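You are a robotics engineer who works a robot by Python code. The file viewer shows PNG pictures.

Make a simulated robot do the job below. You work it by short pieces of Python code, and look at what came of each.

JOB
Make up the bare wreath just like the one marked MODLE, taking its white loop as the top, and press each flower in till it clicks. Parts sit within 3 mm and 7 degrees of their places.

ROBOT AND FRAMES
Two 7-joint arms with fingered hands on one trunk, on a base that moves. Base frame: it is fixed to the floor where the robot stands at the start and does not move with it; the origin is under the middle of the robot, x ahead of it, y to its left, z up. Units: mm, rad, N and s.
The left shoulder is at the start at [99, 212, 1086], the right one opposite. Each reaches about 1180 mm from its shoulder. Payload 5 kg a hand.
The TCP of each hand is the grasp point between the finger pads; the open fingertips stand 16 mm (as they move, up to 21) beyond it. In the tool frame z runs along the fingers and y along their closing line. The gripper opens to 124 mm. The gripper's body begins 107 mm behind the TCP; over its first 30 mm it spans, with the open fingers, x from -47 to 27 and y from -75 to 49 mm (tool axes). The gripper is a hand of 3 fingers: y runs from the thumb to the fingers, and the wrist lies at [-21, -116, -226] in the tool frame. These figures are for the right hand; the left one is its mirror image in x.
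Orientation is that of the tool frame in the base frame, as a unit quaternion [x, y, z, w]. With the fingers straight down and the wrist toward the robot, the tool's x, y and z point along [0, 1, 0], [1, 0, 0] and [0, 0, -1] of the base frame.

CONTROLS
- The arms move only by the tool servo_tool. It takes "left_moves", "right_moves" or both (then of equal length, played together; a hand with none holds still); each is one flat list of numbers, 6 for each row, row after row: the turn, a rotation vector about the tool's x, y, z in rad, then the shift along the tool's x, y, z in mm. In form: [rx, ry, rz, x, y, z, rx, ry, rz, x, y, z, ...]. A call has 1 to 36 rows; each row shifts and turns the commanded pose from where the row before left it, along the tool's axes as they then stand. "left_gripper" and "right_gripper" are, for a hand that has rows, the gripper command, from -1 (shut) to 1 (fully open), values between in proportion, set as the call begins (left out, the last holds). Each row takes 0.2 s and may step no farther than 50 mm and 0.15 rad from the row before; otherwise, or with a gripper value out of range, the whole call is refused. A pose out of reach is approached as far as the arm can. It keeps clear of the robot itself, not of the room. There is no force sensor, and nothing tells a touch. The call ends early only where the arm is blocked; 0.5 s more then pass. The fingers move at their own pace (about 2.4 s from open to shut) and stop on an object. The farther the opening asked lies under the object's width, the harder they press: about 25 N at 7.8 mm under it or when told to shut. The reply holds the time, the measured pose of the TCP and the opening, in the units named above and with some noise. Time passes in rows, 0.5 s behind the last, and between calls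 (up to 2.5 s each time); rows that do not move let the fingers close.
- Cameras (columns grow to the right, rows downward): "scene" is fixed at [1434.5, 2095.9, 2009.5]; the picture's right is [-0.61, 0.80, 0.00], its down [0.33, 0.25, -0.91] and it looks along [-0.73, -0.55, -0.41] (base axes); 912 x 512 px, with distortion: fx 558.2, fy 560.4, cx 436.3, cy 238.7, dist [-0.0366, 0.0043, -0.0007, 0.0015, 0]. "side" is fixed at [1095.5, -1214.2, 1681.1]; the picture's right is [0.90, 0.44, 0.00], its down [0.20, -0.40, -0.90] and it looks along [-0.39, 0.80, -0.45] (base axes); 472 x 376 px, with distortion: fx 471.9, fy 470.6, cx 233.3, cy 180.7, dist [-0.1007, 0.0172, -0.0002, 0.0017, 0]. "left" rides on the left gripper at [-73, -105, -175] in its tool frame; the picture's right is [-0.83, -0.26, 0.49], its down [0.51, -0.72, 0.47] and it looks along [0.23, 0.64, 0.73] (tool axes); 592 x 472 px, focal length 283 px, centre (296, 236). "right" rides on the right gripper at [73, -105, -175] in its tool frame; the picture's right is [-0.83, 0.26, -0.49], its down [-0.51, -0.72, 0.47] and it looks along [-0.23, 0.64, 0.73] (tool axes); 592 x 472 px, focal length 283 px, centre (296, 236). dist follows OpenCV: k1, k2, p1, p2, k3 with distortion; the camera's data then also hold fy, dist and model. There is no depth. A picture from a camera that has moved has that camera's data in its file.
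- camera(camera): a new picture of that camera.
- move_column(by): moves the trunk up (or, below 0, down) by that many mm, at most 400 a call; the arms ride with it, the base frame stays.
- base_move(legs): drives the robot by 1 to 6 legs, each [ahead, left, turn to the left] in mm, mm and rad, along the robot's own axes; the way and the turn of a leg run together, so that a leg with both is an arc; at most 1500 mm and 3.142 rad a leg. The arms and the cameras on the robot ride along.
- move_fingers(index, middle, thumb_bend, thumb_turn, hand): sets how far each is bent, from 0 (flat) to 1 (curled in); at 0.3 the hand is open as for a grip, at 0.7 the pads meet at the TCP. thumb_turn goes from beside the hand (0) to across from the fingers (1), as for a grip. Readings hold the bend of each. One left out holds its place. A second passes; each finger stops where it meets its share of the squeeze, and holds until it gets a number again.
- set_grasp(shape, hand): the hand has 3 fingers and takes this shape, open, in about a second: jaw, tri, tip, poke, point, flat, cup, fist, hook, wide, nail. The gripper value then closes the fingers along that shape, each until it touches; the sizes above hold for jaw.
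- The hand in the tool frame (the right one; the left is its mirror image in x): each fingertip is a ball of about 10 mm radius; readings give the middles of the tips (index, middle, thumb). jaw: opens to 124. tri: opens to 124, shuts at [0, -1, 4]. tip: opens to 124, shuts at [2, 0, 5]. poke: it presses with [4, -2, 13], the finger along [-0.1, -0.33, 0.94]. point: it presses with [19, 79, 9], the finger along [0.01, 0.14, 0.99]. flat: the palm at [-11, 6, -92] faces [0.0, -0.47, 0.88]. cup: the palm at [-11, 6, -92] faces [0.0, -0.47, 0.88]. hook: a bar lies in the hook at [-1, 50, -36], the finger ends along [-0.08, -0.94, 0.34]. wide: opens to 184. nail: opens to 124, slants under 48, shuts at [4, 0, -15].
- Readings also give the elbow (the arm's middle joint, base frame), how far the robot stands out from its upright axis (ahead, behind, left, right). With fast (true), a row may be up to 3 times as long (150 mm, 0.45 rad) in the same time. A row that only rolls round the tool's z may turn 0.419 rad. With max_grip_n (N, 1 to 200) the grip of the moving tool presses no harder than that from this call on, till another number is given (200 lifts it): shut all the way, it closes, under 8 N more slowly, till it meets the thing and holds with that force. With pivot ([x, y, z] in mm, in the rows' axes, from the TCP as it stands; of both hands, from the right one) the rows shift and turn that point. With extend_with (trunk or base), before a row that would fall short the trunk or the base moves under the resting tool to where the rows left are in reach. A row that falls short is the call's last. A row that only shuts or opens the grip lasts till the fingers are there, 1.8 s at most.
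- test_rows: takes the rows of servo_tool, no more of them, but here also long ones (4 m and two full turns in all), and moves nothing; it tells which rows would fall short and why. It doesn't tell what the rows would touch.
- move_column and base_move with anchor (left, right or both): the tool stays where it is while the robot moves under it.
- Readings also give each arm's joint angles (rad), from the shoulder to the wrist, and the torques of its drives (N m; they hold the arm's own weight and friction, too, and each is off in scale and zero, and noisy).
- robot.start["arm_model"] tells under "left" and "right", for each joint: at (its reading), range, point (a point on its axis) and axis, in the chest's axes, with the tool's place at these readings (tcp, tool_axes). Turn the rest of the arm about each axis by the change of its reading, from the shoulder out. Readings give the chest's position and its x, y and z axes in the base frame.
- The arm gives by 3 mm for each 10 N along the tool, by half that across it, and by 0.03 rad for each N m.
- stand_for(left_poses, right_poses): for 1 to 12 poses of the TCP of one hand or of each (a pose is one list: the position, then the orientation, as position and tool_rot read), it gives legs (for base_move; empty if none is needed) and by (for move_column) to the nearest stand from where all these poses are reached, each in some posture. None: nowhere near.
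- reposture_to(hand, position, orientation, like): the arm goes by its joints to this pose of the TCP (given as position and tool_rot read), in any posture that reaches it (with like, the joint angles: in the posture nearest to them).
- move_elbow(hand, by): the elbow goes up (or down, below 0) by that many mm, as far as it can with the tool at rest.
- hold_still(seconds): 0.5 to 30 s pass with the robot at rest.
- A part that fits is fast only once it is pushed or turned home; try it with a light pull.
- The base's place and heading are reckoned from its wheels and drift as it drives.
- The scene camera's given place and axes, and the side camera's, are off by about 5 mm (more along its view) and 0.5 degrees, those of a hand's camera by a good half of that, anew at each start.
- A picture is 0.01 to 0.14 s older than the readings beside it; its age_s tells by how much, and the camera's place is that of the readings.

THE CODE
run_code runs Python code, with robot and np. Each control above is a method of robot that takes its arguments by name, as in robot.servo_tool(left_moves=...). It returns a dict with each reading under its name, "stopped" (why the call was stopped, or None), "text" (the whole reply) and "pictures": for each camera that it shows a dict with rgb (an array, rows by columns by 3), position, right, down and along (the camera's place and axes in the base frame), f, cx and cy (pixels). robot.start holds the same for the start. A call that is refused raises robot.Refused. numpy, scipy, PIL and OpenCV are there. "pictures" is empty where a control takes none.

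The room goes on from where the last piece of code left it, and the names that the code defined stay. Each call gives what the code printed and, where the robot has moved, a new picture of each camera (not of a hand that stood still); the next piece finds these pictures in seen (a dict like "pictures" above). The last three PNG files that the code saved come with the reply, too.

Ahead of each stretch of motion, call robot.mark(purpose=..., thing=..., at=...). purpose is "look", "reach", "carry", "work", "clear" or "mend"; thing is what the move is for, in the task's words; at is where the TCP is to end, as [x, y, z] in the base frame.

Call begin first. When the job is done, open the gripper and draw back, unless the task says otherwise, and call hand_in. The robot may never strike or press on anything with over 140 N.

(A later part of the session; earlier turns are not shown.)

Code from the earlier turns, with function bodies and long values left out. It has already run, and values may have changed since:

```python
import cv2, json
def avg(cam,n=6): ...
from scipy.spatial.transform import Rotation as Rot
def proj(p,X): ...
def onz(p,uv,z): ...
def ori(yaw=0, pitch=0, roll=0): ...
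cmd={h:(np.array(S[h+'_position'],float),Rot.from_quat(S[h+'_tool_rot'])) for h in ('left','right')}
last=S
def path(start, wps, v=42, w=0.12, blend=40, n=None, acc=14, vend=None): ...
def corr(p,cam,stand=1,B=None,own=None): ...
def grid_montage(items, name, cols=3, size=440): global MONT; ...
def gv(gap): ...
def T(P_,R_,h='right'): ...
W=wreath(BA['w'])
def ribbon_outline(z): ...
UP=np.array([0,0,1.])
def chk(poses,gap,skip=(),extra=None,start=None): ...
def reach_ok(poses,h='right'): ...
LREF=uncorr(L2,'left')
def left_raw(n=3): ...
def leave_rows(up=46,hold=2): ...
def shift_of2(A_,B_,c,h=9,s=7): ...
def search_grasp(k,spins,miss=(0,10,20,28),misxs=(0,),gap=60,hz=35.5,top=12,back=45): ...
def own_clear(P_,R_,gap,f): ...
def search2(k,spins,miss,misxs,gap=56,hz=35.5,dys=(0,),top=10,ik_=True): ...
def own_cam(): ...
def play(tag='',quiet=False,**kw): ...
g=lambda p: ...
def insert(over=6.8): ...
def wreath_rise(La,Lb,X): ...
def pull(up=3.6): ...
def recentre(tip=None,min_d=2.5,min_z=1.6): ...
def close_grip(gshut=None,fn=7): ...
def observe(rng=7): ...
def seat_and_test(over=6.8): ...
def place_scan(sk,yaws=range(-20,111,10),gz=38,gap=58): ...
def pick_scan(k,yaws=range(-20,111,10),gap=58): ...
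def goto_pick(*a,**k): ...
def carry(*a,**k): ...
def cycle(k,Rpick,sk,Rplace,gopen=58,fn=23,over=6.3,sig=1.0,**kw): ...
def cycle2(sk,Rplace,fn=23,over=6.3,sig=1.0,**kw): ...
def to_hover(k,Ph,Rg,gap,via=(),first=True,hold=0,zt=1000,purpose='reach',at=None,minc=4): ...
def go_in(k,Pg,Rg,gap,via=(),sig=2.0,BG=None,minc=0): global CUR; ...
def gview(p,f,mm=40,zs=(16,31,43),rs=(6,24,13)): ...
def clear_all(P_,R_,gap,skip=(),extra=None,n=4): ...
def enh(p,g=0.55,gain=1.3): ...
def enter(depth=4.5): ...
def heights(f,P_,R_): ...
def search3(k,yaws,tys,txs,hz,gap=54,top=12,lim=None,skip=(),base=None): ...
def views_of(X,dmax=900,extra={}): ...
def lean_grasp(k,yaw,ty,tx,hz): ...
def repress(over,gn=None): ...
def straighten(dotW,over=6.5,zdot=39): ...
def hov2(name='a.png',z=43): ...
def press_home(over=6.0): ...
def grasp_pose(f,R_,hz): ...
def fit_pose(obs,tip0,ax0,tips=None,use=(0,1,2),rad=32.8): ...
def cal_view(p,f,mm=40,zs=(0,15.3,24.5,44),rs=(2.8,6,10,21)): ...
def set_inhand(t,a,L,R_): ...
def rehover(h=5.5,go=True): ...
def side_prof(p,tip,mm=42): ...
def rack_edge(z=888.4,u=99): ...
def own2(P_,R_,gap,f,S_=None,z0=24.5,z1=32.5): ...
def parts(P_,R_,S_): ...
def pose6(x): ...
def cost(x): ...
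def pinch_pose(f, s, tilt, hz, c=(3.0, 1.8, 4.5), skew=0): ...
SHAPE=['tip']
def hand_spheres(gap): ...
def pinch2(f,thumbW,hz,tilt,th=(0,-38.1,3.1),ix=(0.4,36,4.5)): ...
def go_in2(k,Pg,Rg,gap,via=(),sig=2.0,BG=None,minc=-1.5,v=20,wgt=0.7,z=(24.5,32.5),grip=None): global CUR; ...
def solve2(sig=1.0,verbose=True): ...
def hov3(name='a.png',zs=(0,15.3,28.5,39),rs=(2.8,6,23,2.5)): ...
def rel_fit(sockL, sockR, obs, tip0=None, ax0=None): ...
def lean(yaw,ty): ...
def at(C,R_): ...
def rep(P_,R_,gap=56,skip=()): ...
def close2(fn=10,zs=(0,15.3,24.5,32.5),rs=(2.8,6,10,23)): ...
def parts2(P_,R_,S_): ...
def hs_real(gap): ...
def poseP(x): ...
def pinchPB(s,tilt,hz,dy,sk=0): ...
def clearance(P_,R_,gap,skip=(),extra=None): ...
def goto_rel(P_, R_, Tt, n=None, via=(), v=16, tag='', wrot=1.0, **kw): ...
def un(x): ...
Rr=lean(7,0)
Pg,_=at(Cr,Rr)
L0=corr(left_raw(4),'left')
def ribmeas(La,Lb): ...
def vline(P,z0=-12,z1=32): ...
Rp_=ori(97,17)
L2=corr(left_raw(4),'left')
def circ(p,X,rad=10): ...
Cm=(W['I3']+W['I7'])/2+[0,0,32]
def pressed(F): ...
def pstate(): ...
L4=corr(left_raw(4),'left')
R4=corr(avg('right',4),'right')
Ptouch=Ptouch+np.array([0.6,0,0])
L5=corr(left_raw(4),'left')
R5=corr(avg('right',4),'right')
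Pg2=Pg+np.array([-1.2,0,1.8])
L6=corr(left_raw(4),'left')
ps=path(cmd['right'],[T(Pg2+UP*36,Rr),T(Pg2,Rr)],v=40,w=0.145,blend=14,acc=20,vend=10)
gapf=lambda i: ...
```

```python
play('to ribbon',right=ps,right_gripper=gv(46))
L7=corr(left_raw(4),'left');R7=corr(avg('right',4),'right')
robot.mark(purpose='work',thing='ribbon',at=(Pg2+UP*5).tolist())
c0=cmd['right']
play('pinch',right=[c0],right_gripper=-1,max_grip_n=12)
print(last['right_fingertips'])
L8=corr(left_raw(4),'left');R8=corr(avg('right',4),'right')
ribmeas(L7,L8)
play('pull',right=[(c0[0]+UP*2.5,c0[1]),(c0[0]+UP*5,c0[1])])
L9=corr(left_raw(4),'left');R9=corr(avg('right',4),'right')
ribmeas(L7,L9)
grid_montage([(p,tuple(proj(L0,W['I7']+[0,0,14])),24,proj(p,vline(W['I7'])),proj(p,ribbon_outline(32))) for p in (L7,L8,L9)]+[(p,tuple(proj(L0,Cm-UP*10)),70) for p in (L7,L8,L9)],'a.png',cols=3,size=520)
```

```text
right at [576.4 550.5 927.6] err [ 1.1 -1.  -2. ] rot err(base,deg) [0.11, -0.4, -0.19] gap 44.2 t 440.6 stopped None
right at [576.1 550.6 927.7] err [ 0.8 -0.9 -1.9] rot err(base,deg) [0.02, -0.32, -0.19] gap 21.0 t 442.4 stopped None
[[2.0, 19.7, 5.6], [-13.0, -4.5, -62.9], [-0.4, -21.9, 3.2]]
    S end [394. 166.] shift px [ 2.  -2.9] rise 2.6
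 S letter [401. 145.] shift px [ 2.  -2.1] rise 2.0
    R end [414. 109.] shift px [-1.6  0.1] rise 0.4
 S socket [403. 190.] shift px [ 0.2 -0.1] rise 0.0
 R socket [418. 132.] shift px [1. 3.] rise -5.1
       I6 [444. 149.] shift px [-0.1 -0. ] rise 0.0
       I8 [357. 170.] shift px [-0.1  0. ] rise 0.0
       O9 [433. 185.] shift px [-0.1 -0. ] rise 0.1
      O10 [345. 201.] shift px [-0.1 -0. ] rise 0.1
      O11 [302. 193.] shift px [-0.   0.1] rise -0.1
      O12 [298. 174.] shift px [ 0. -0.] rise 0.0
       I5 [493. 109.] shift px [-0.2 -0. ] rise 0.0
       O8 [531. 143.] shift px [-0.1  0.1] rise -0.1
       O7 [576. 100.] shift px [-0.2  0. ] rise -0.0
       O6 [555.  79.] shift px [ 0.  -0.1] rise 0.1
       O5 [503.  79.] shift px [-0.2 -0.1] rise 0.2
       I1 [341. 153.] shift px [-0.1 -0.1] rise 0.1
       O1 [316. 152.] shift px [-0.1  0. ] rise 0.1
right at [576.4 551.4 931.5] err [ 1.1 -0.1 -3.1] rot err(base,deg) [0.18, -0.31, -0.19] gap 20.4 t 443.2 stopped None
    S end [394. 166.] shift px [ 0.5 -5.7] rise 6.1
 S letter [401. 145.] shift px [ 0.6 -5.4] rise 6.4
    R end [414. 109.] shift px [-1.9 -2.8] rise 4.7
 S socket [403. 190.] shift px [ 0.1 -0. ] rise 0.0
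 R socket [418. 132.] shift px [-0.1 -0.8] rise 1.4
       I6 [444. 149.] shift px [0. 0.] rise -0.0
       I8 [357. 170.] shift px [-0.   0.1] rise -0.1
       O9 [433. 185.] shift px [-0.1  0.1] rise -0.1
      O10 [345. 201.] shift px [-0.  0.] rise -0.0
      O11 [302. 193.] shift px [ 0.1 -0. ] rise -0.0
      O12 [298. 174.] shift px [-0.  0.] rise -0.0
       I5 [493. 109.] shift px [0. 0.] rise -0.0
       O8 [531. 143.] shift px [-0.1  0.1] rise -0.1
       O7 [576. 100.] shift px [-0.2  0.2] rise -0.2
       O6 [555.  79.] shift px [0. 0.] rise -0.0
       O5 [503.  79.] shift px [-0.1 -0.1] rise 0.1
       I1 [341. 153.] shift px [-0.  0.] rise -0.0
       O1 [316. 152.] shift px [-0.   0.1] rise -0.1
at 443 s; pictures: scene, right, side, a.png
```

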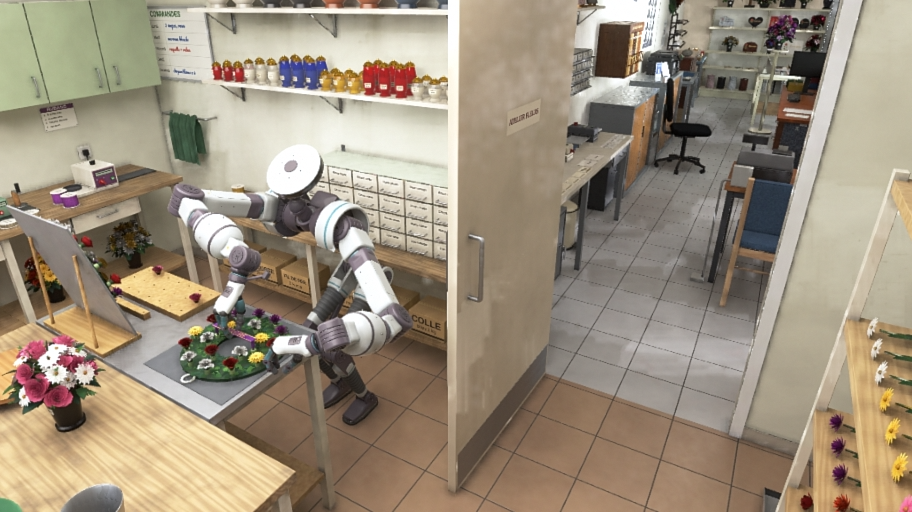

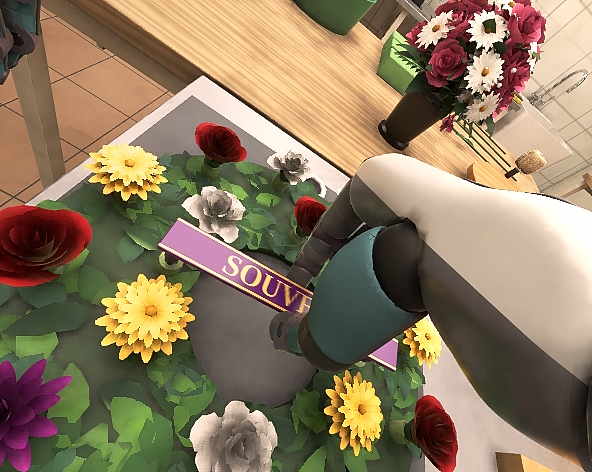

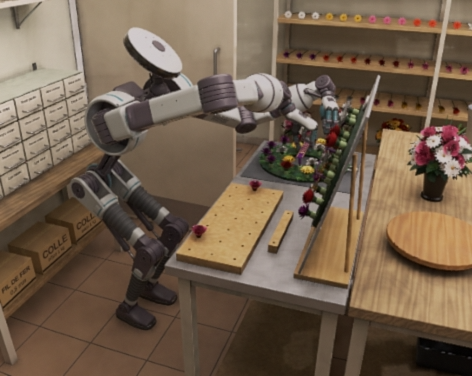

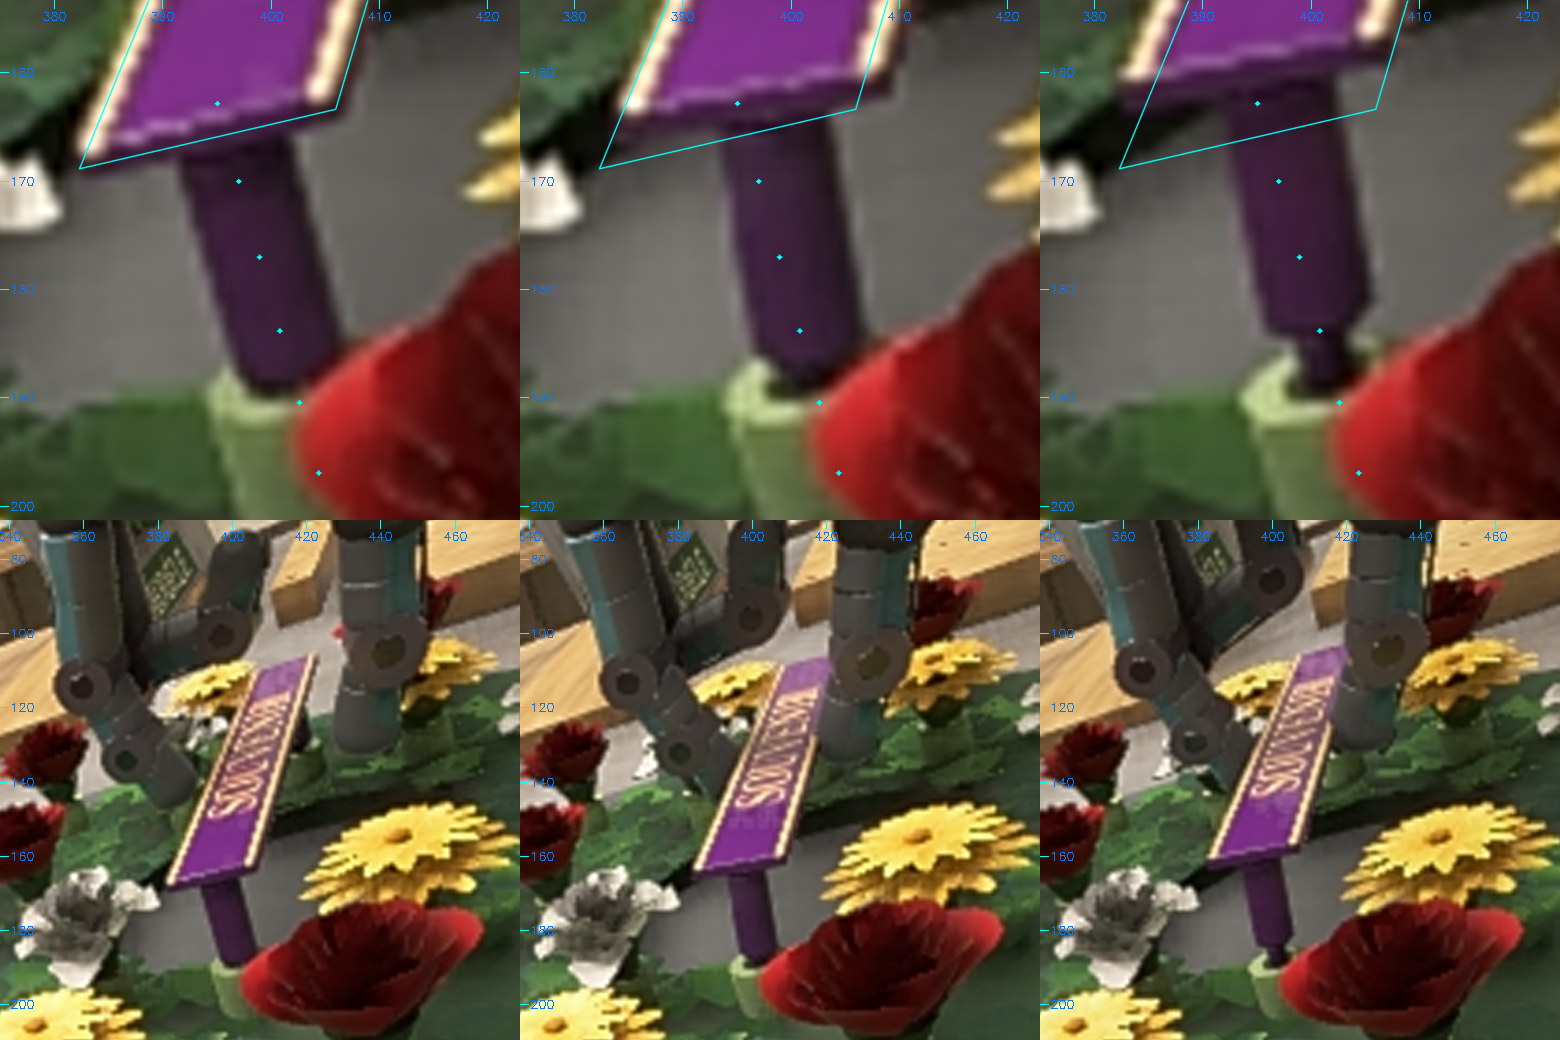

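```python
S=seen['scene']
print(onz(S,(455,491),0),onz(S,(547,372),0))
Pl,Rl=cmd['left'];print(Pl,Pl+Rl.apply([21,-116,-226]),last['left_elbow'],last['right_elbow'])
# where would the wreath lie in the right picture from candidate retreat poses
def cam_at(P_,R_,h='right'):
    s=1 if h=='right' else -1
    return dict(position=P_+R_.apply([73*s,-105,-175]),right=R_.apply([-0.83,0.26*s,-0.49*s]),down=R_.apply([-0.51*s,-0.72,0.47]),along=R_.apply([-0.23*s,0.64,0.73]),f=282.6,cx=296.,cy=236.)
for P_,R_ in (((500,400,1090),ori(7)),((520,380,1110),ori(15)),((540,400,1090),ori(7)),((480,420,1100),ori(7))):
    c=cam_at(np.array(P_,float),R_)
    print(P_,{k:np.round(proj(c,W[k]+[0,0,30])).astype(int).tolist() for k in('O1','O2','O3','O4','O5','O7','O10')})
for P_,R_ in (((594,834,1040),Rl),((570,834,1060),Rl)):
    c=cam_at(np.array(P_,float),R_,'left')
    print(P_,{k:np.round(proj(c,W[k]+[0,0,30])).astype(int).tolist() for k in('O1','O2','O3','O4','O5','O7','O10')})
```

```text
[ -22.1 1087.     0. ] [-1023.3  1020.8     0. ]
[594.3 834.  917.6] [ 518.4 1017.7 1077.2] [141.1, 903.5, 881.1] [416.7, 87.0, 1261.2]
(500, 400, 1090) {'O1': [238, 171], 'O2': [266, 211], 'O3': [274, 257], 'O4': [254, 305], 'O5': [199, 344], 'O7': [22, 316], 'O10': [65, 136]}
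(520, 380, 1110) {'O1': [239, 183], 'O2': [261, 223], 'O3': [261, 269], 'O4': [232, 314], 'O5': [169, 346], 'O7': [3, 296], 'O10': [79, 136]}
(540, 400, 1090) {'O1': [225, 184], 'O2': [255, 226], 'O3': [262, 277], 'O4': [239, 331], 'O5': [176, 379], 'O7': [-28, 358], 'O10': [34, 150]}
(480, 420, 1100) {'O1': [251, 177], 'O2': [278, 214], 'O3': [286, 258], 'O4': [269, 303], 'O5': [221, 339], 'O7': [63, 313], 'O10': [93, 145]}
(594, 834, 1040) {'O1': [342, 210], 'O2': [371, 187], 'O3': [410, 169], 'O4': [458, 159], 'O5': [510, 159], 'O7': [574, 209], 'O10': [380, 284]}
(570, 834, 1060) {'O1': [335, 219], 'O2': [363, 197], 'O3': [400, 180], 'O4': [445, 171], 'O5': [493, 173], 'O7': [545, 224], 'O10': [367, 293]}
at 443 s; pictures: none, as the robot has not moved
```

```python
c0=cmd['right']
robot.mark(purpose='carry',thing='ribbon',at=(Pg2-UP*1.5).tolist())
play('set back',right=[(c0[0]-UP*3.5,c0[1]),(c0[0]-UP*7,c0[1])])
La=corr(left_raw(3),'left')
for nm,P in (('S end',W['I7']+[-1,8,32]),('R end',W['I3']+[1,-8,32]),('I8',W['I8']+[0,0,30])):
    print(nm,np.round(shift_of2(L7,La,proj(L7,P),7,7),1))
rows,top=leave_rows(60,hold=2)
Pend=np.array([470,410,1100.])
ps=rows+path(rows[-1],[top,(Pend,ori(7))],v=42,blend=30,acc=22,vend=12)
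Pl,Rl=cmd['left'];Plend=Pl+np.array([-15,0,130])
pl=path(cmd['left'],[(Plend,Rl)],v=20,acc=8,n=len(ps))
print(len(ps),len(pl),chk(ps,lambda i:min(124,22+11*(i+1))),reach_ok(ps),reach_ok(pl,'left'))
for i,(p,r) in enumerate(ps): print(np.round(p,1), clearance(p,r,min(124,22+11*(i+1))))
```

```text
right at [576.5 550.  926.2] err [ 1.2 -1.5 -1.4] rot err(base,deg) [0.02, -0.32, -0.19] gap 20.4 t 443.8 stopped None
S end [ 1.8 -1. ]
R end [-1.9  0.1]
I8 [-0. -0.]
12 12 (0.9, 'ribbon', 0) True True
[575.3 551.5 927.6] (0.9200633066585056, 'ribbon')
[575.3 551.5 927.6] (6.420061837284074, 'ribbon')
[575.3 551.5 935.6] (12.327940492975802, 'ribbon')
[575.3 551.5 951.6] (24.15604806124157, 'ribbon')
[575.1 551.2 972.1] (38.94911761402425, 'I5')
[ 563.   535.  1000.4] (62.85866527732949, 'I5')
[ 543.4  508.7 1021.6] (80.93098090819538, 'ribbon')
[ 523.7  482.1 1042.7] (101.78705984075395, 'ribbon')
[ 503.9  455.5 1063.8] (122.9213321465896, 'ribbon')
[ 486.9  432.8 1081.9] (142.59396215618142, 'ribbon')
[ 475.6  417.6 1094. ] (157.40580129253493, 'O4')
[ 470.  410. 1100.] (163.1767876678274, 'O4')
at 444 s; pictures: scene, right, side
```

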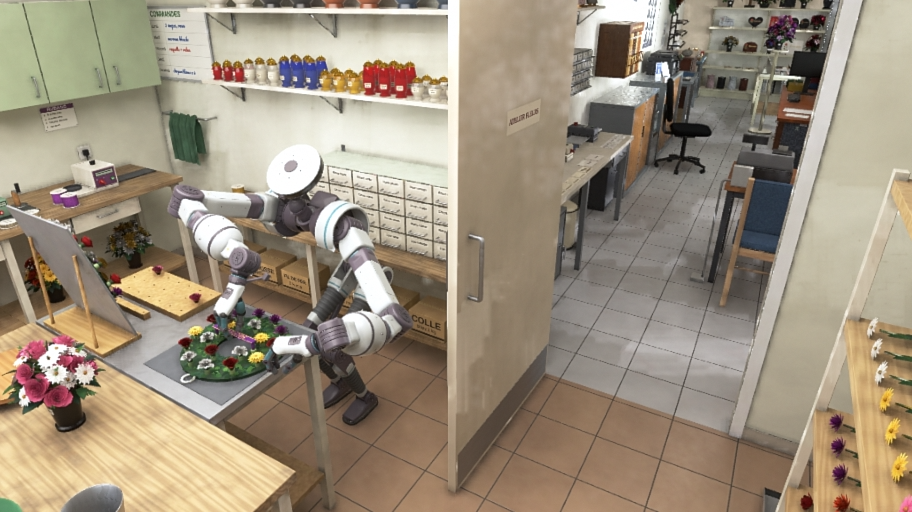

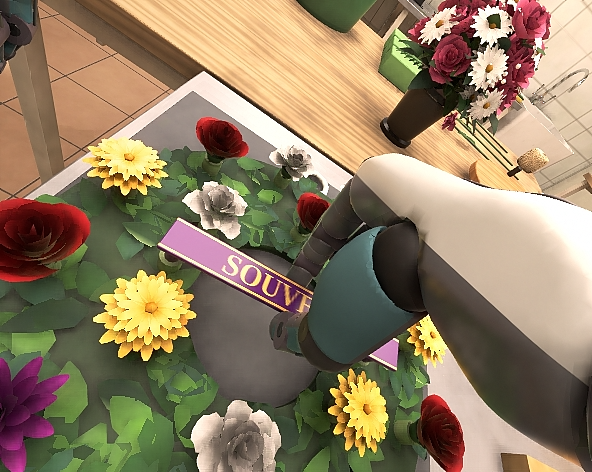

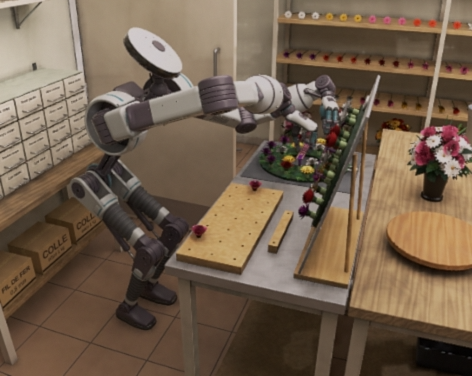

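```python
robot.mark(purpose='clear',thing='ribbon',at=Pend.tolist())
play('clear',right=ps,right_gripper=1,max_grip_n=200)
Lf=corr(left_raw(6),'left');Rf=corr(avg('right',6),'right')
ribmeas(L7,Lf)
grid_montage([(p,tuple(proj(L0,W['I7']+[0,0,14])),24,proj(p,vline(W['I7'])),proj(p,ribbon_outline(32))) for p in (L7,Lf)]+[(p,tuple(proj(L0,W['I3']+[0,0,14])),24,proj(p,vline(W['I3'])),proj(p,ribbon_outline(32))) for p in (L2,Lf)],'a.png',cols=2,size=520)
grid_montage([(Lf,(440,140),155)],'b.png',cols=1,size=1200)
```

```text
right at [ 469.7  407.9 1095.2] err [-0.3 -2.1 -4.8] rot err(base,deg) [0.35, -0.47, -0.03] gap 116.7 t 451.6 stopped None
    S end [394. 166.] shift px [-37.3  -1.9] rise 13.6
 S letter [401. 145.] shift px [ 5.8 -2.2] rise 0.9
    R end [414. 109.] shift px [ 6.4 -1.8] rise 0.6
 S socket [403. 190.] shift px [-3.7 -5.3] rise 7.9
 R socket [418. 132.] shift px [4.9 7.5] rise -13.7
       I6 [444. 149.] shift px [ 5.  -1.1] rise 0.3
       I8 [357. 170.] shift px [16.5 -1.4] rise -5.3
       O9 [433. 185.] shift px [0.2 5.7] rise -5.4
      O10 [345. 201.] shift px [6.2 0.7] rise -3.3
      O11 [302. 193.] shift px [6.2 2.2] rise -6.1
      O12 [298. 174.] shift px [ 5.7 -1. ] rise -2.4
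       I5 [493. 109.] shift px [ 6.2 -4.6] rise 4.6
       O8 [531. 143.] shift px [6.1 3.2] rise -2.9
       O7 [576. 100.] shift px [5.2 5.9] rise -5.1
       O6 [555.  79.] shift px [3.4 3.6] rise -3.7
       O5 [503.  79.] shift px [ 6.3 -2.6] rise 2.8
       I1 [341. 153.] shift px [ 5. -2.] rise 0.2
       O1 [316. 152.] shift px [ 1.1 -1. ] rise 0.9
at 461 s; pictures: scene, right, side, a.png, b.png
```

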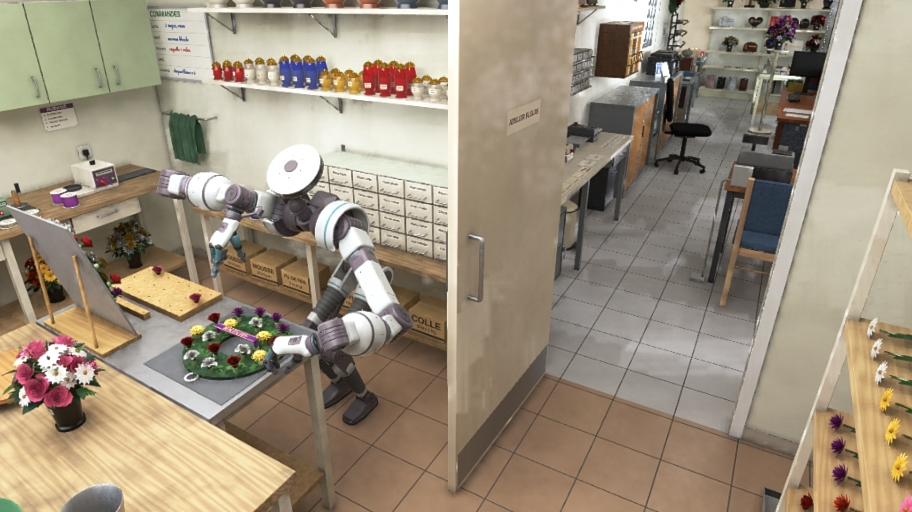

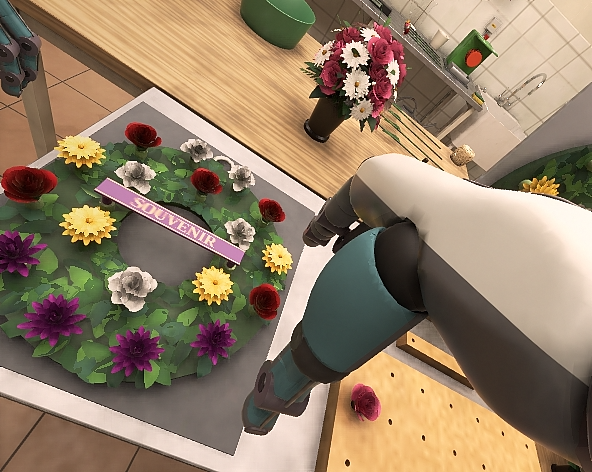

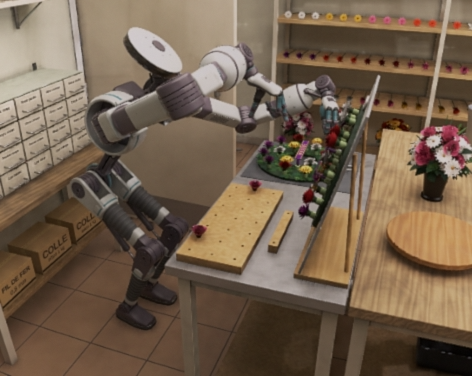

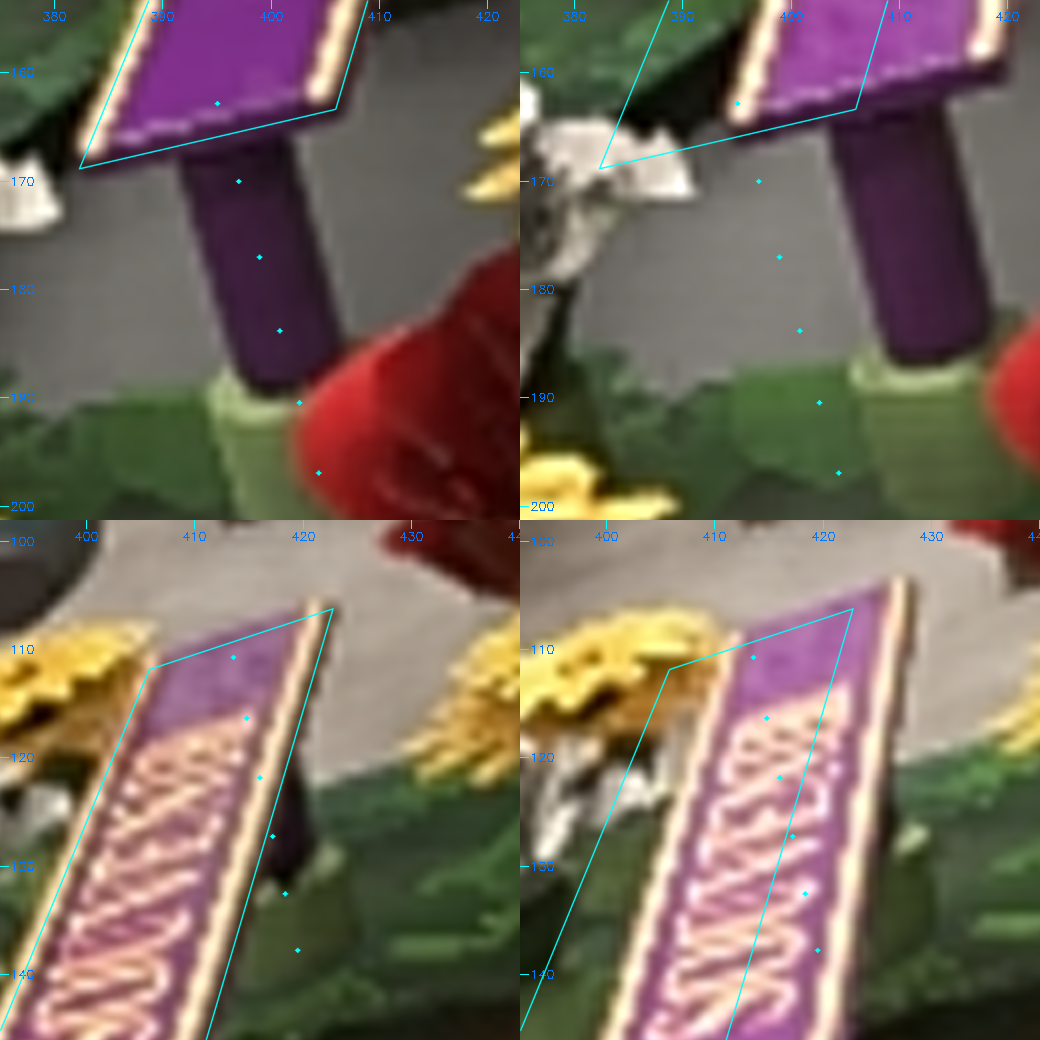

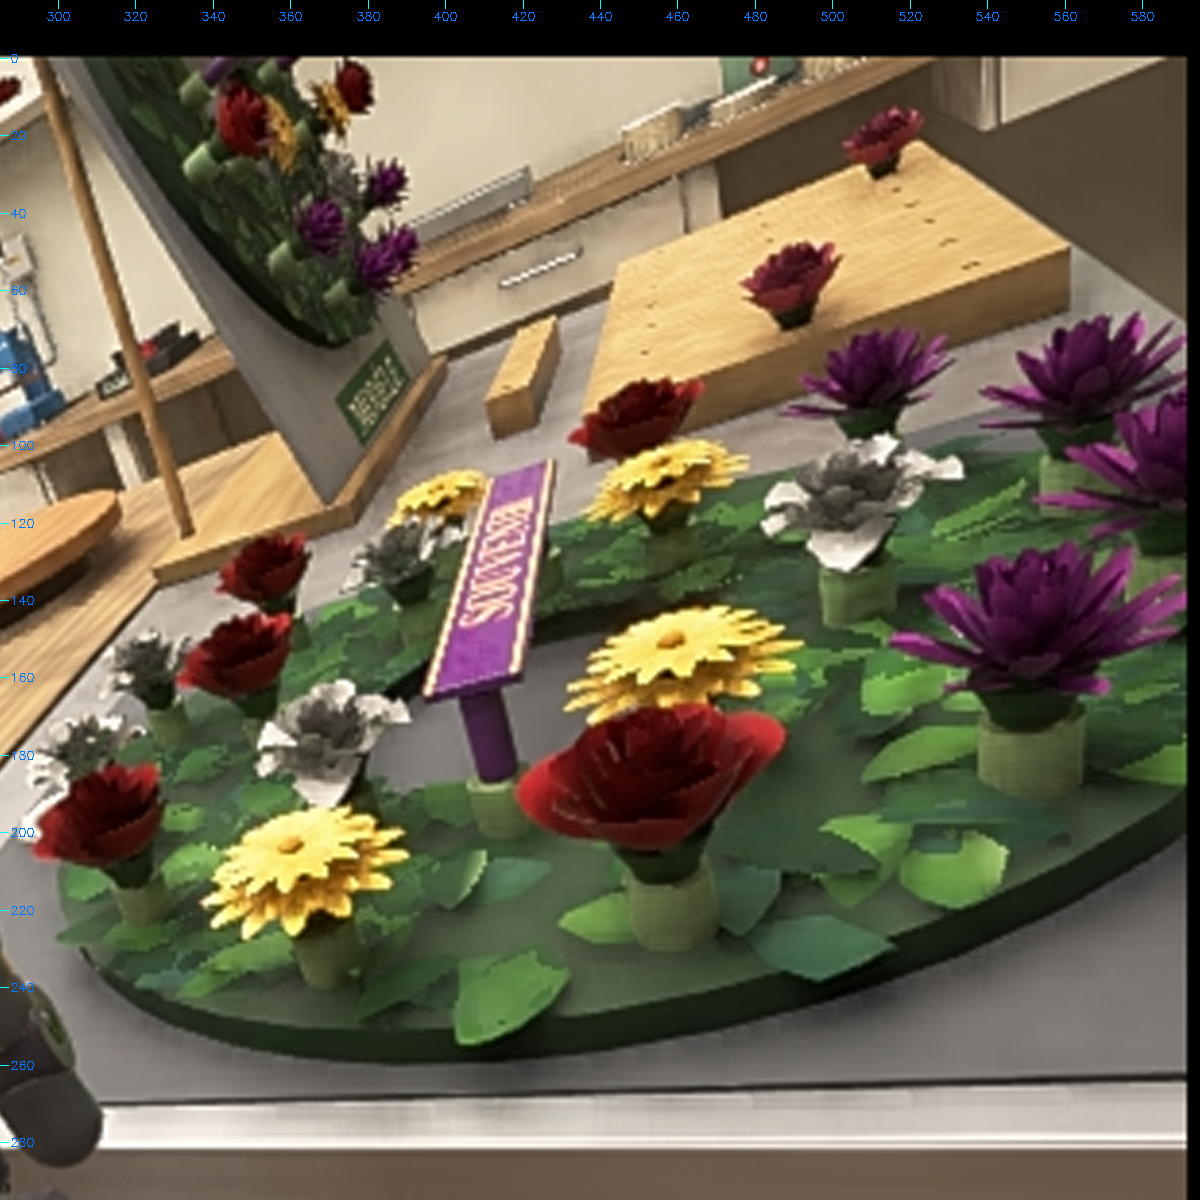

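```python
print(last['text'][:1800])
Lf=corr(left_raw(6),'left');Rf=corr(avg('right',6),'right')
print(np.round(avg('left',2)['position']-LREF['position'],1))
def match(A_,B_,c,h=7,s=28):
    u,v=int(round(c[0])),int(round(c[1]));pad=lambda im:np.pad(im,((60,60),(60,60),(0,0)),mode='edge').astype(np.float32)
    a=pad(A_['rgb'])[v+60-h:v+61+h,u+60-h:u+61+h];b=pad(B_['rgb'])[v+60-h-s:v+61+h+s,u+60-h-s:u+61+h+s]
    sc=cv2.matchTemplate(b,a,cv2.TM_CCOEFF_NORMED);i,j=np.unravel_index(sc[1:-1,1:-1].argmax(),(2*s-1,2*s-1));i+=1;j+=1
    di=.5*(sc[i-1,j]-sc[i+1,j])/(sc[i-1,j]-2*sc[i,j]+sc[i+1,j]);dj=.5*(sc[i,j-1]-sc[i,j+1])/(sc[i,j-1]-2*sc[i,j]+sc[i,j+1])
    return np.array([j-s+dj,i-s+di]),sc[i,j]
for k in W:
    for nm,z,h in(('head',24,12),('sock',-5,7)):
        P=W[k]+[0,0,z];uv=proj(L2,P)
        if not(10<uv[0]<575): continue
        s,q=match(L2,Lf,uv,h)
        print(k,nm,np.round(s,1),'%.2f'%q,np.round(onz(Lf,uv+s,P[2])-P,1)[:2])
for uv in((500,75),(420,80),(350,100),(450,275)):
    print('fixed',uv,match(L2,Lf,uv,10,5))
```

```text
time_s: 451.6
left_position: [593.7, 831.3, 916.0]
left_tool_rot: [0.925, 0.319, -0.018, 0.208]
left_finger_gap: 7.6
left_shape: jaw
left_bend: [0.67, 0.67, 0.68, 1.0]
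left_fingertips: [[-7.5, 14.1, 4.9], [15.4, 14.1, 4.8], [0.5, -14.6, 4.0]]
left_joint angles: [1.192, 0.972, 0.079, 1.395, 1.817, -1.59, -0.785]
left_joint torques: [28.57, 32.98, 13.06, 7.09, 1.14, 0.76, 0.11]
left_elbow: [141.1, 903.5, 881.1]
right_position: [469.7, 407.9, 1095.2]
right_tool_rot: [0.663, 0.749, 0.005, 0.001]
right_finger_gap: 116.7
right_shape: tip
right_bend: [0.32, 0.93, 0.32, 0.97]
right_fingertips: [[0.3, 66.6, 5.1], [-12.1, -3.6, -57.0], [-0.4, -73.2, 2.5]]
right_joint angles: [2.656, 0.398, -1.482, 2.056, 1.414, -1.592, 1.553]
right_joint torques: [39.0, -2.71, 14.67, -10.69, -0.44, -0.42, 0.53]
right_elbow: [373.1, -68.8, 1291.1]
right joints allow a turn about the tool's z of: [1.745, -4.189]
trunk travel left (down, up): [-275.0, 288.0]
robot x, y, heading: [-132.0, 292.2, 0.001]
stands out: [784.0, 297.0, 808.0, 435.0]
chest position: [-47.0, 295.0, 1099.3]
chest axes: [[0.8076, 0.0023, -0.5898], [-0.0028, 1.0, 0.0001], [0.5898, 0.0016, 0.8076]]
[ 1.4  1.7 -0.8]
O1 head [ 4.4 -0.7] 0.75 [-10.4   2.2]
O1 sock [ 4.2 -0.8] 0.84 [-8.9  0.1]
O2 head [ 3.6 -1.2] 0.95 [-6.8 -1.1]
O2 sock [ 3.7 -1.3] 0.86 [-6.9 -2. ]
O3 head [ 4.6 -1.8] 0.68 [-7.5 -2.9]
O3 sock [5.  5.7] 0.55 [-18.9  38.2]
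O4 head [ 4.9 -2. ] 0.95 [-6.7 -2.7]
O4 sock [ 7.2 -2.8] 0.94 [-10.1  -4.5]
O5 head [ 6.3 -2.8] 0.92 [-6.9 -4.6]
O5 sock [10.7 -4.2] 0.78 [-12.   -6.1]
O6 head [ 9.8 -4.4] 0.93 [-8.4 -6.3]
O6 sock [14.1 -6.1] 0.89 [-12.5  -9.1]
O7 sock [22.7 -6.3] 0.91 [-15.8  -5. ]
O8 head [20.8 -6.5] 0.83 [-13.1  -5.6]
O8 sock [18.1 -4.2] 0.96 [-12.   -3.7]
O9 head [18.9 -4.2] 0.86 [-14.3  -3.4]
O9 sock [18.4 -3.3] 0.95 [-14.5  -3.6]
O10 head [14.  -2.7] 0.86 [-14.9  -2.5]
O10 sock [14.8 -2.3] 0.92 [-16.1  -2.9]
O11 head [ 7.7 -1.1] 0.91 [-12.3   0. ]
O11 sock [ 8.  -0.7] 0.87 [-13.   0.]
O12 head [ 5.7 -0.9] 0.79 [-11.8   1.1]
O12 sock [ 8.8 -1.3] 0.95 [-17.3   0.2]
I1 head [ 5.1 -1.8] 0.92 [-7.5 -2.8]
I1 sock [ 9.1 -2.1] 0.89 [-15.   -1.5]
I2 head [ 5.1 -1.7] 0.79 [-8.1 -1.3]
I2 sock [8.1 2.9] 0.78 [-19.5  21.5]
I3 head [ 8.1 -2.9] 0.66 [-11.3  -2.9]
I3 sock [8.9 1.9] 0.82 [-16.8  17.8]
I4 head [ 7.3 -2.8] 0.94 [-8.7 -3.6]
I4 sock [ 7.  -2.6] 0.83 [-8.7 -3.9]
I5 head [10.8 -4. ] 0.88 [-9.8 -4.5]
I5 sock [11.7 -4.3] 0.97 [-11.   -5.9]
I6 head [13.9 -4.3] 0.94 [-12.1  -4.2]
I6 sock [19.2 -4.3] 0.79 [-17.6  -3.8]
I7 head [12.5 -3.4] 0.87 [-12.8  -3. ]
I7 sock [15.2 -3. ] 0.82 [-16.2  -2.6]
I8 head [ 9.7 -2.2] 0.84 [-12.3  -1.3]
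I8 sock [11.3 -2.3] 0.86 [-14.4  -2.2]
fixed (500, 75) (array([ 1. , -0.9]), np.float32(0.8511873))
fixed (420, 80) (array([0. , 0.1]), np.float32(0.992381))
fixed (350, 100) (array([-0., -0.]), np.float32(0.99944997))
fixed (450, 275) (array([-3.9, -0. ]), np.float32(0.99158114))
at 472 s; pictures: none, as the robot has not moved
```

```python
import copy
W_old=copy.deepcopy(W)
obs=[]
for k in ('O2','O4','O5','O6','O8','O9','O10','O11','O12','I1','I4','I5','I6','I8','I7'):
    P=W[k]+[0,0,24];uv=proj(L2,P);s,q=match(L2,Lf,uv,12);obs.append((k,P,uv+s))
for k in ('O8','O9','O10','O11','I5'):
    P=W[k]+[0,0,-5];uv=proj(L2,P);s,q=match(L2,Lf,uv,7);obs.append((k+'s',P,uv+s))
from scipy.optimize import least_squares
c_=(W['I3']+W['I7'])/2
def mv(x,P): return c_+Rot.from_euler('z',x[2],degrees=True).apply(P-c_)+[x[0],x[1],0]
res=lambda x:np.concatenate([proj(Lf,mv(x,P))-uv for k,P,uv in obs])
o=least_squares(res,[-10,-3,1],loss='soft_l1',f_scale=0.5);print(o.x)
for (k,P,uv),r in zip(obs,res(o.x).reshape(-1,2)): print(k,np.round(r,1))
Wn={k:mv(o.x,W[k]) for k in W}
La_=robot.camera(camera='left')['pictures']['left'];Lb_=robot.camera(camera='left')['pictures']['left']
it=[]
for k in('I5','I1','I7'):
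    it.append((L2,tuple(proj(L2,W[k]+[0,0,12])),34 if k!='I1' else 26,proj(L2,vline(W[k]))))
for k in('I5','I1','I7'):
    it.append((Lf,tuple(proj(Lf,Wn[k]+[0,0,12])),34 if k!='I1' else 26,proj(Lf,vline(Wn[k]))))
grid_montage(it,'a.png',cols=3,size=520)
grid_montage([(Rf,(145,255),155,*[proj(Rf,Wn[k]+[0,0,30]) for k in Wn])],'b.png',cols=1,size=1200)
```

```text
[-10.4  -2.4   1.5]
O2 [0.1 0.3]
O4 [-0.3  0.1]
O5 [ 0.2 -0.1]
O6 [ 0.4 -0.1]
O8 [-0.3 -0. ]
O9 [ 0.  -0.4]
O10 [-0.6  0.4]
O11 [ 0.8 -0.1]
O12 [-0.   0.1]
I1 [1.1 0.4]
I4 [-0.6  0.2]
I5 [ 0.2 -0.2]
I6 [0.2 0.1]
I8 [ 0.3 -0.1]
I7 [-0.1  0.1]
O8s [ 1.2 -1.3]
O9s [-0.3 -0.3]
O10s [-1.8  0.6]
O11s [ 0.4 -0. ]
I5s [-1.1  0.6]
at 475 s; pictures: a.png, b.png
```

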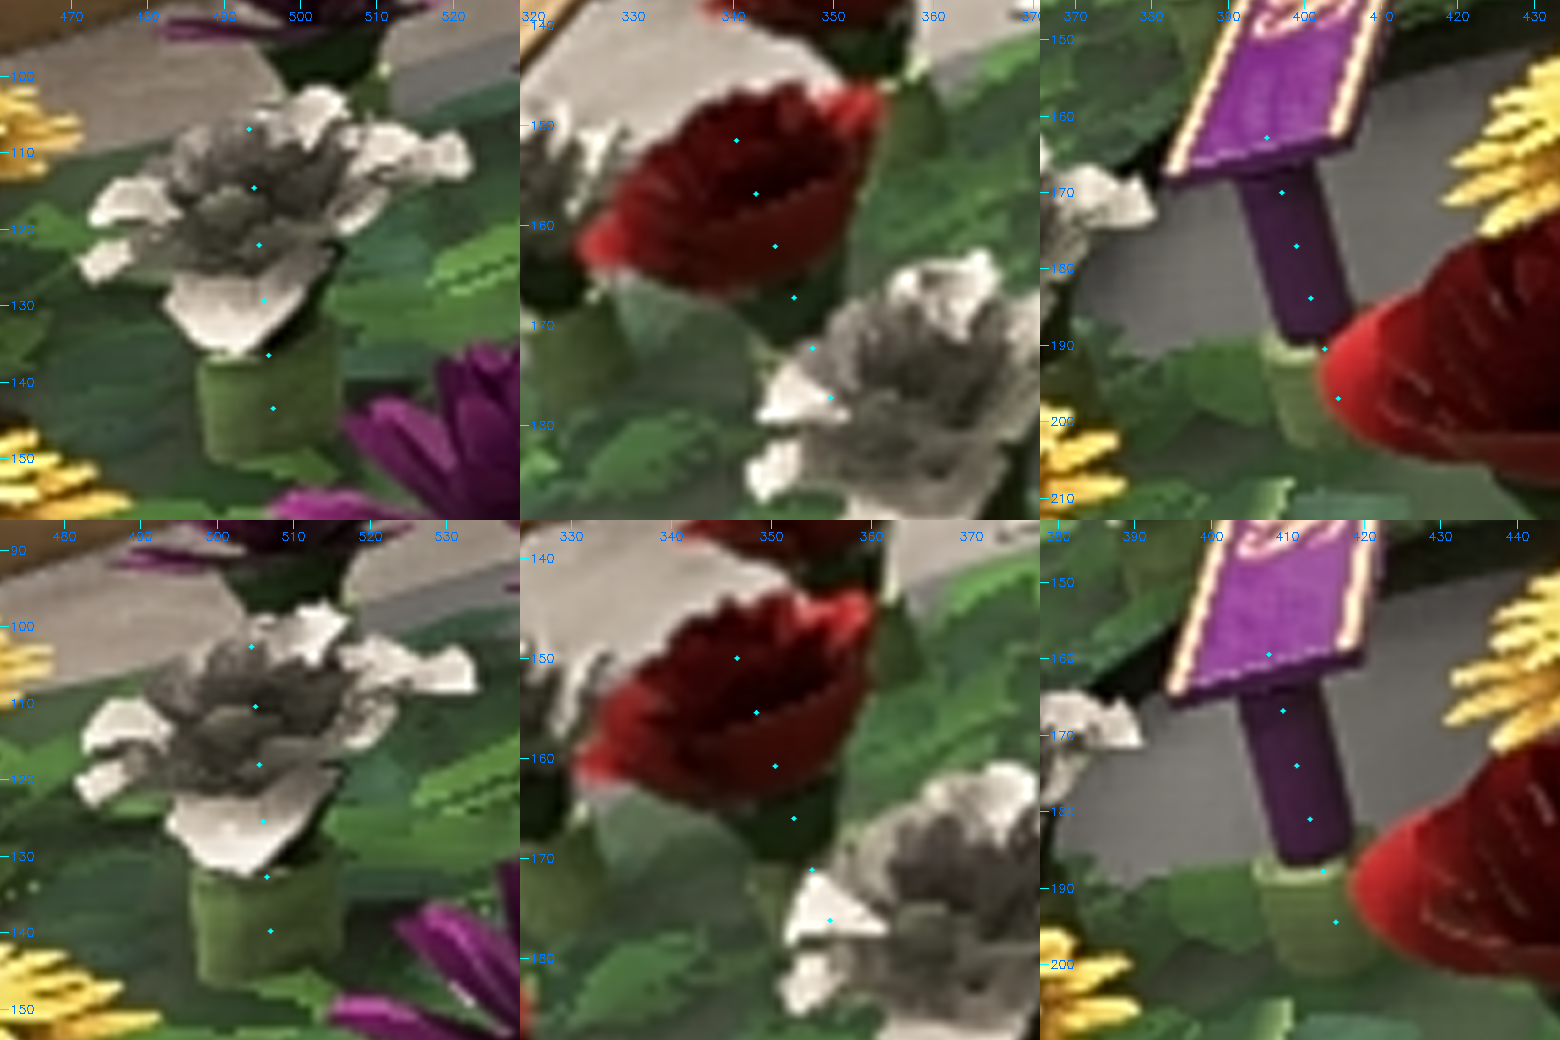

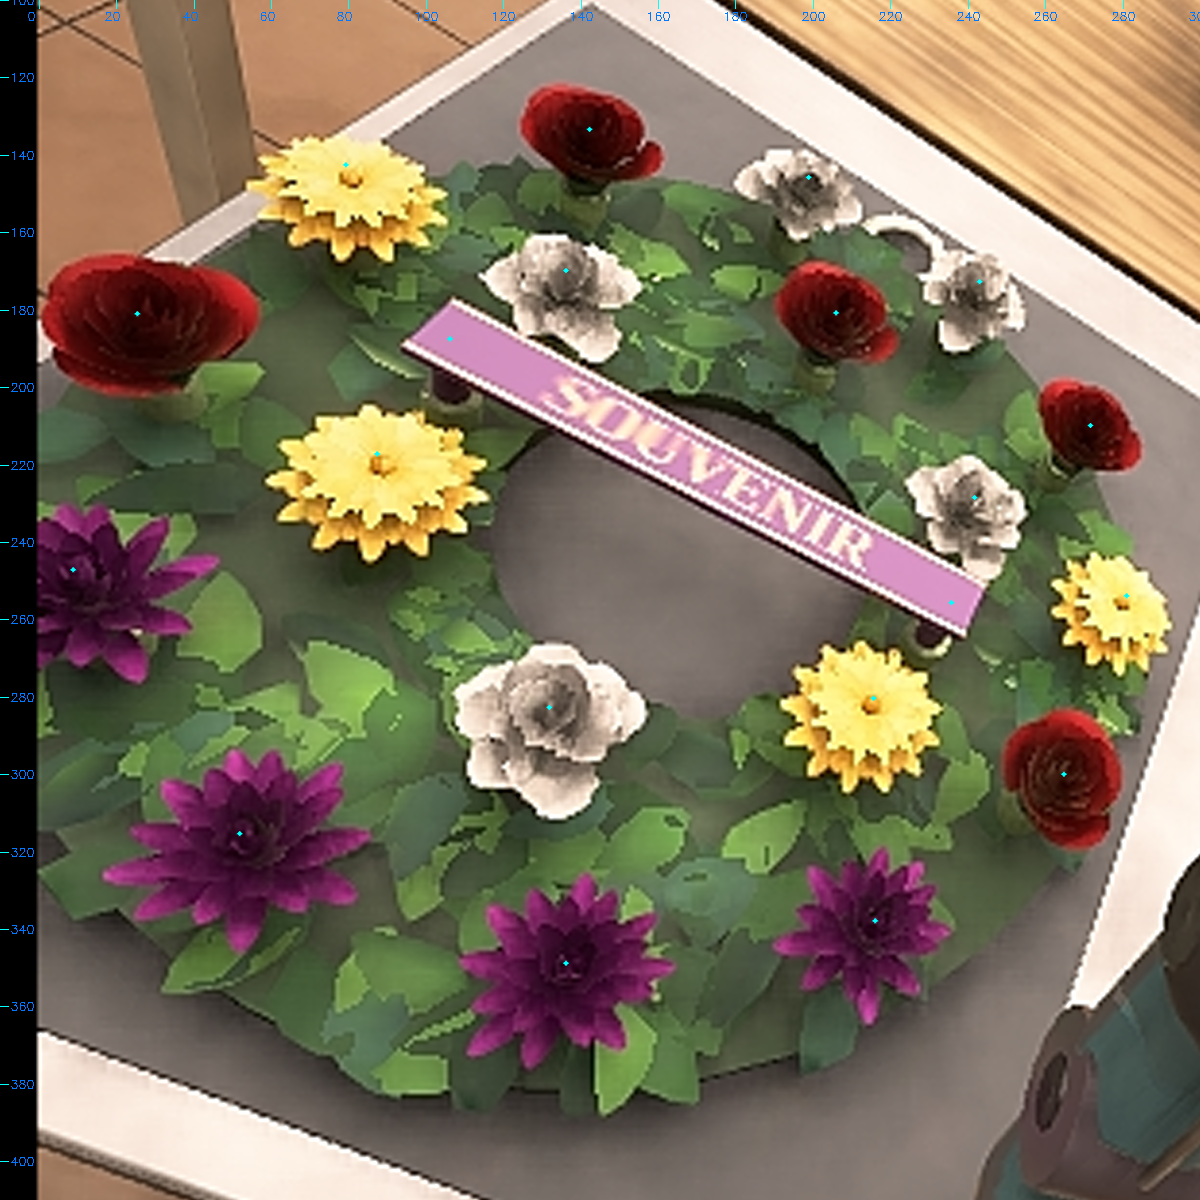

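```python
Ls=[robot.camera(camera='left') for i in range(5)]
Rs=[robot.camera(camera='right') for i in range(5)]
print(Ls[0]['text'][:200],Ls[-1]['text'][:200])
Ls=[l['pictures']['left'] for l in Ls];Rs=[l['pictures']['right'] for l in Rs]
for nm,seq,ref in(('L',Ls,Lf),('R',Rs,Rf)):
    for k in Wn:
        uv=proj(ref,Wn[k]+[0,0,26 if k not in('I3','I7') else 32])
        if not(12<uv[0]<580): continue
        ss=np.array([shift_of2(ref,p,uv,10,3) for p in seq])
        print(nm,k,'mean',np.round(ss.mean(0),2).tolist(),'sd',np.round(ss.std(0),2).tolist())
for uv in((262,400),(315,232)):
    ss=np.array([shift_of2(Rf,p,uv,10,3) for p in Rs]);print(uv,np.round(ss,2).tolist())
```

```text
taken taken
L O1 mean [-0.0, -0.01] sd [0.0, 0.01]
L O2 mean [-0.03, -0.01] sd [0.01, 0.0]
L O3 mean [-0.01, -0.03] sd [0.01, 0.01]
L O4 mean [0.04, -0.04] sd [0.0, 0.0]
L O5 mean [-0.03, -0.05] sd [0.01, 0.0]
L O6 mean [-0.02, -0.01] sd [0.01, 0.01]
L O8 mean [0.01, 0.03] sd [0.01, 0.02]
L O9 mean [0.03, 0.01] sd [0.01, 0.01]
L O10 mean [-0.02, -0.02] sd [0.01, 0.0]
L O11 mean [-0.08, 0.01] sd [0.0, 0.0]
L O12 mean [0.01, 0.0] sd [0.0, 0.0]
L I1 mean [-0.03, -0.02] sd [0.0, 0.01]
L I2 mean [-0.01, -0.01] sd [0.0, 0.01]
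L I3 mean [-0.01, -0.01] sd [0.0, 0.01]
L I4 mean [-0.02, -0.02] sd [0.0, 0.0]
L I5 mean [-0.01, 0.05] sd [0.01, 0.01]
L I6 mean [-0.0, -0.04] sd [0.0, 0.0]
L I7 mean [0.04, 0.01] sd [0.01, 0.01]
L I8 mean [-0.01, 0.03] sd [0.0, 0.0]
R O1 mean [-0.01, -0.01] sd [0.0, 0.0]
R O2 mean [0.03, -0.14] sd [0.01, 0.0]
R O3 mean [-0.02, 0.01] sd [0.0, 0.0]
R O4 mean [0.01, -0.0] sd [0.0, 0.0]
R O5 mean [0.0, -0.03] sd [0.0, 0.0]
R O6 mean [-0.01, -0.01] sd [0.0, 0.0]
R O7 mean [-0.04, -0.03] sd [0.01, 0.01]
R O9 mean [-0.02, -0.03] sd [0.0, 0.0]
R O10 mean [0.02, -0.02] sd [0.0, 0.0]
R O11 mean [0.01, -0.02] sd [0.0, 0.0]
R O12 mean [0.02, -0.01] sd [0.0, 0.0]
R I1 mean [0.0, -0.02] sd [0.0, 0.0]
R I2 mean [0.01, -0.02] sd [0.0, 0.0]
R I3 mean [0.01, 0.04] sd [0.0, 0.0]
R I4 mean [0.08, -0.05] sd [0.0, 0.0]
R I5 mean [0.0, 0.0] sd [0.0, 0.0]
R I6 mean [0.04, -0.0] sd [0.0, 0.01]
R I7 mean [-0.01, -0.02] sd [0.01, 0.0]
R I8 mean [0.02, -0.02] sd [0.0, 0.0]
(262, 400) [[-0.0, 0.0], [-0.0, -0.0], [0.0, -0.0], [-0.0, -0.0], [0.0, -0.0]]
(315, 232) [[-0.04, -0.03], [-0.04, -0.03], [-0.04, -0.02], [-0.04, -0.03], [-0.04, -0.03]]
at 484 s; pictures: none, as the robot has not moved
```

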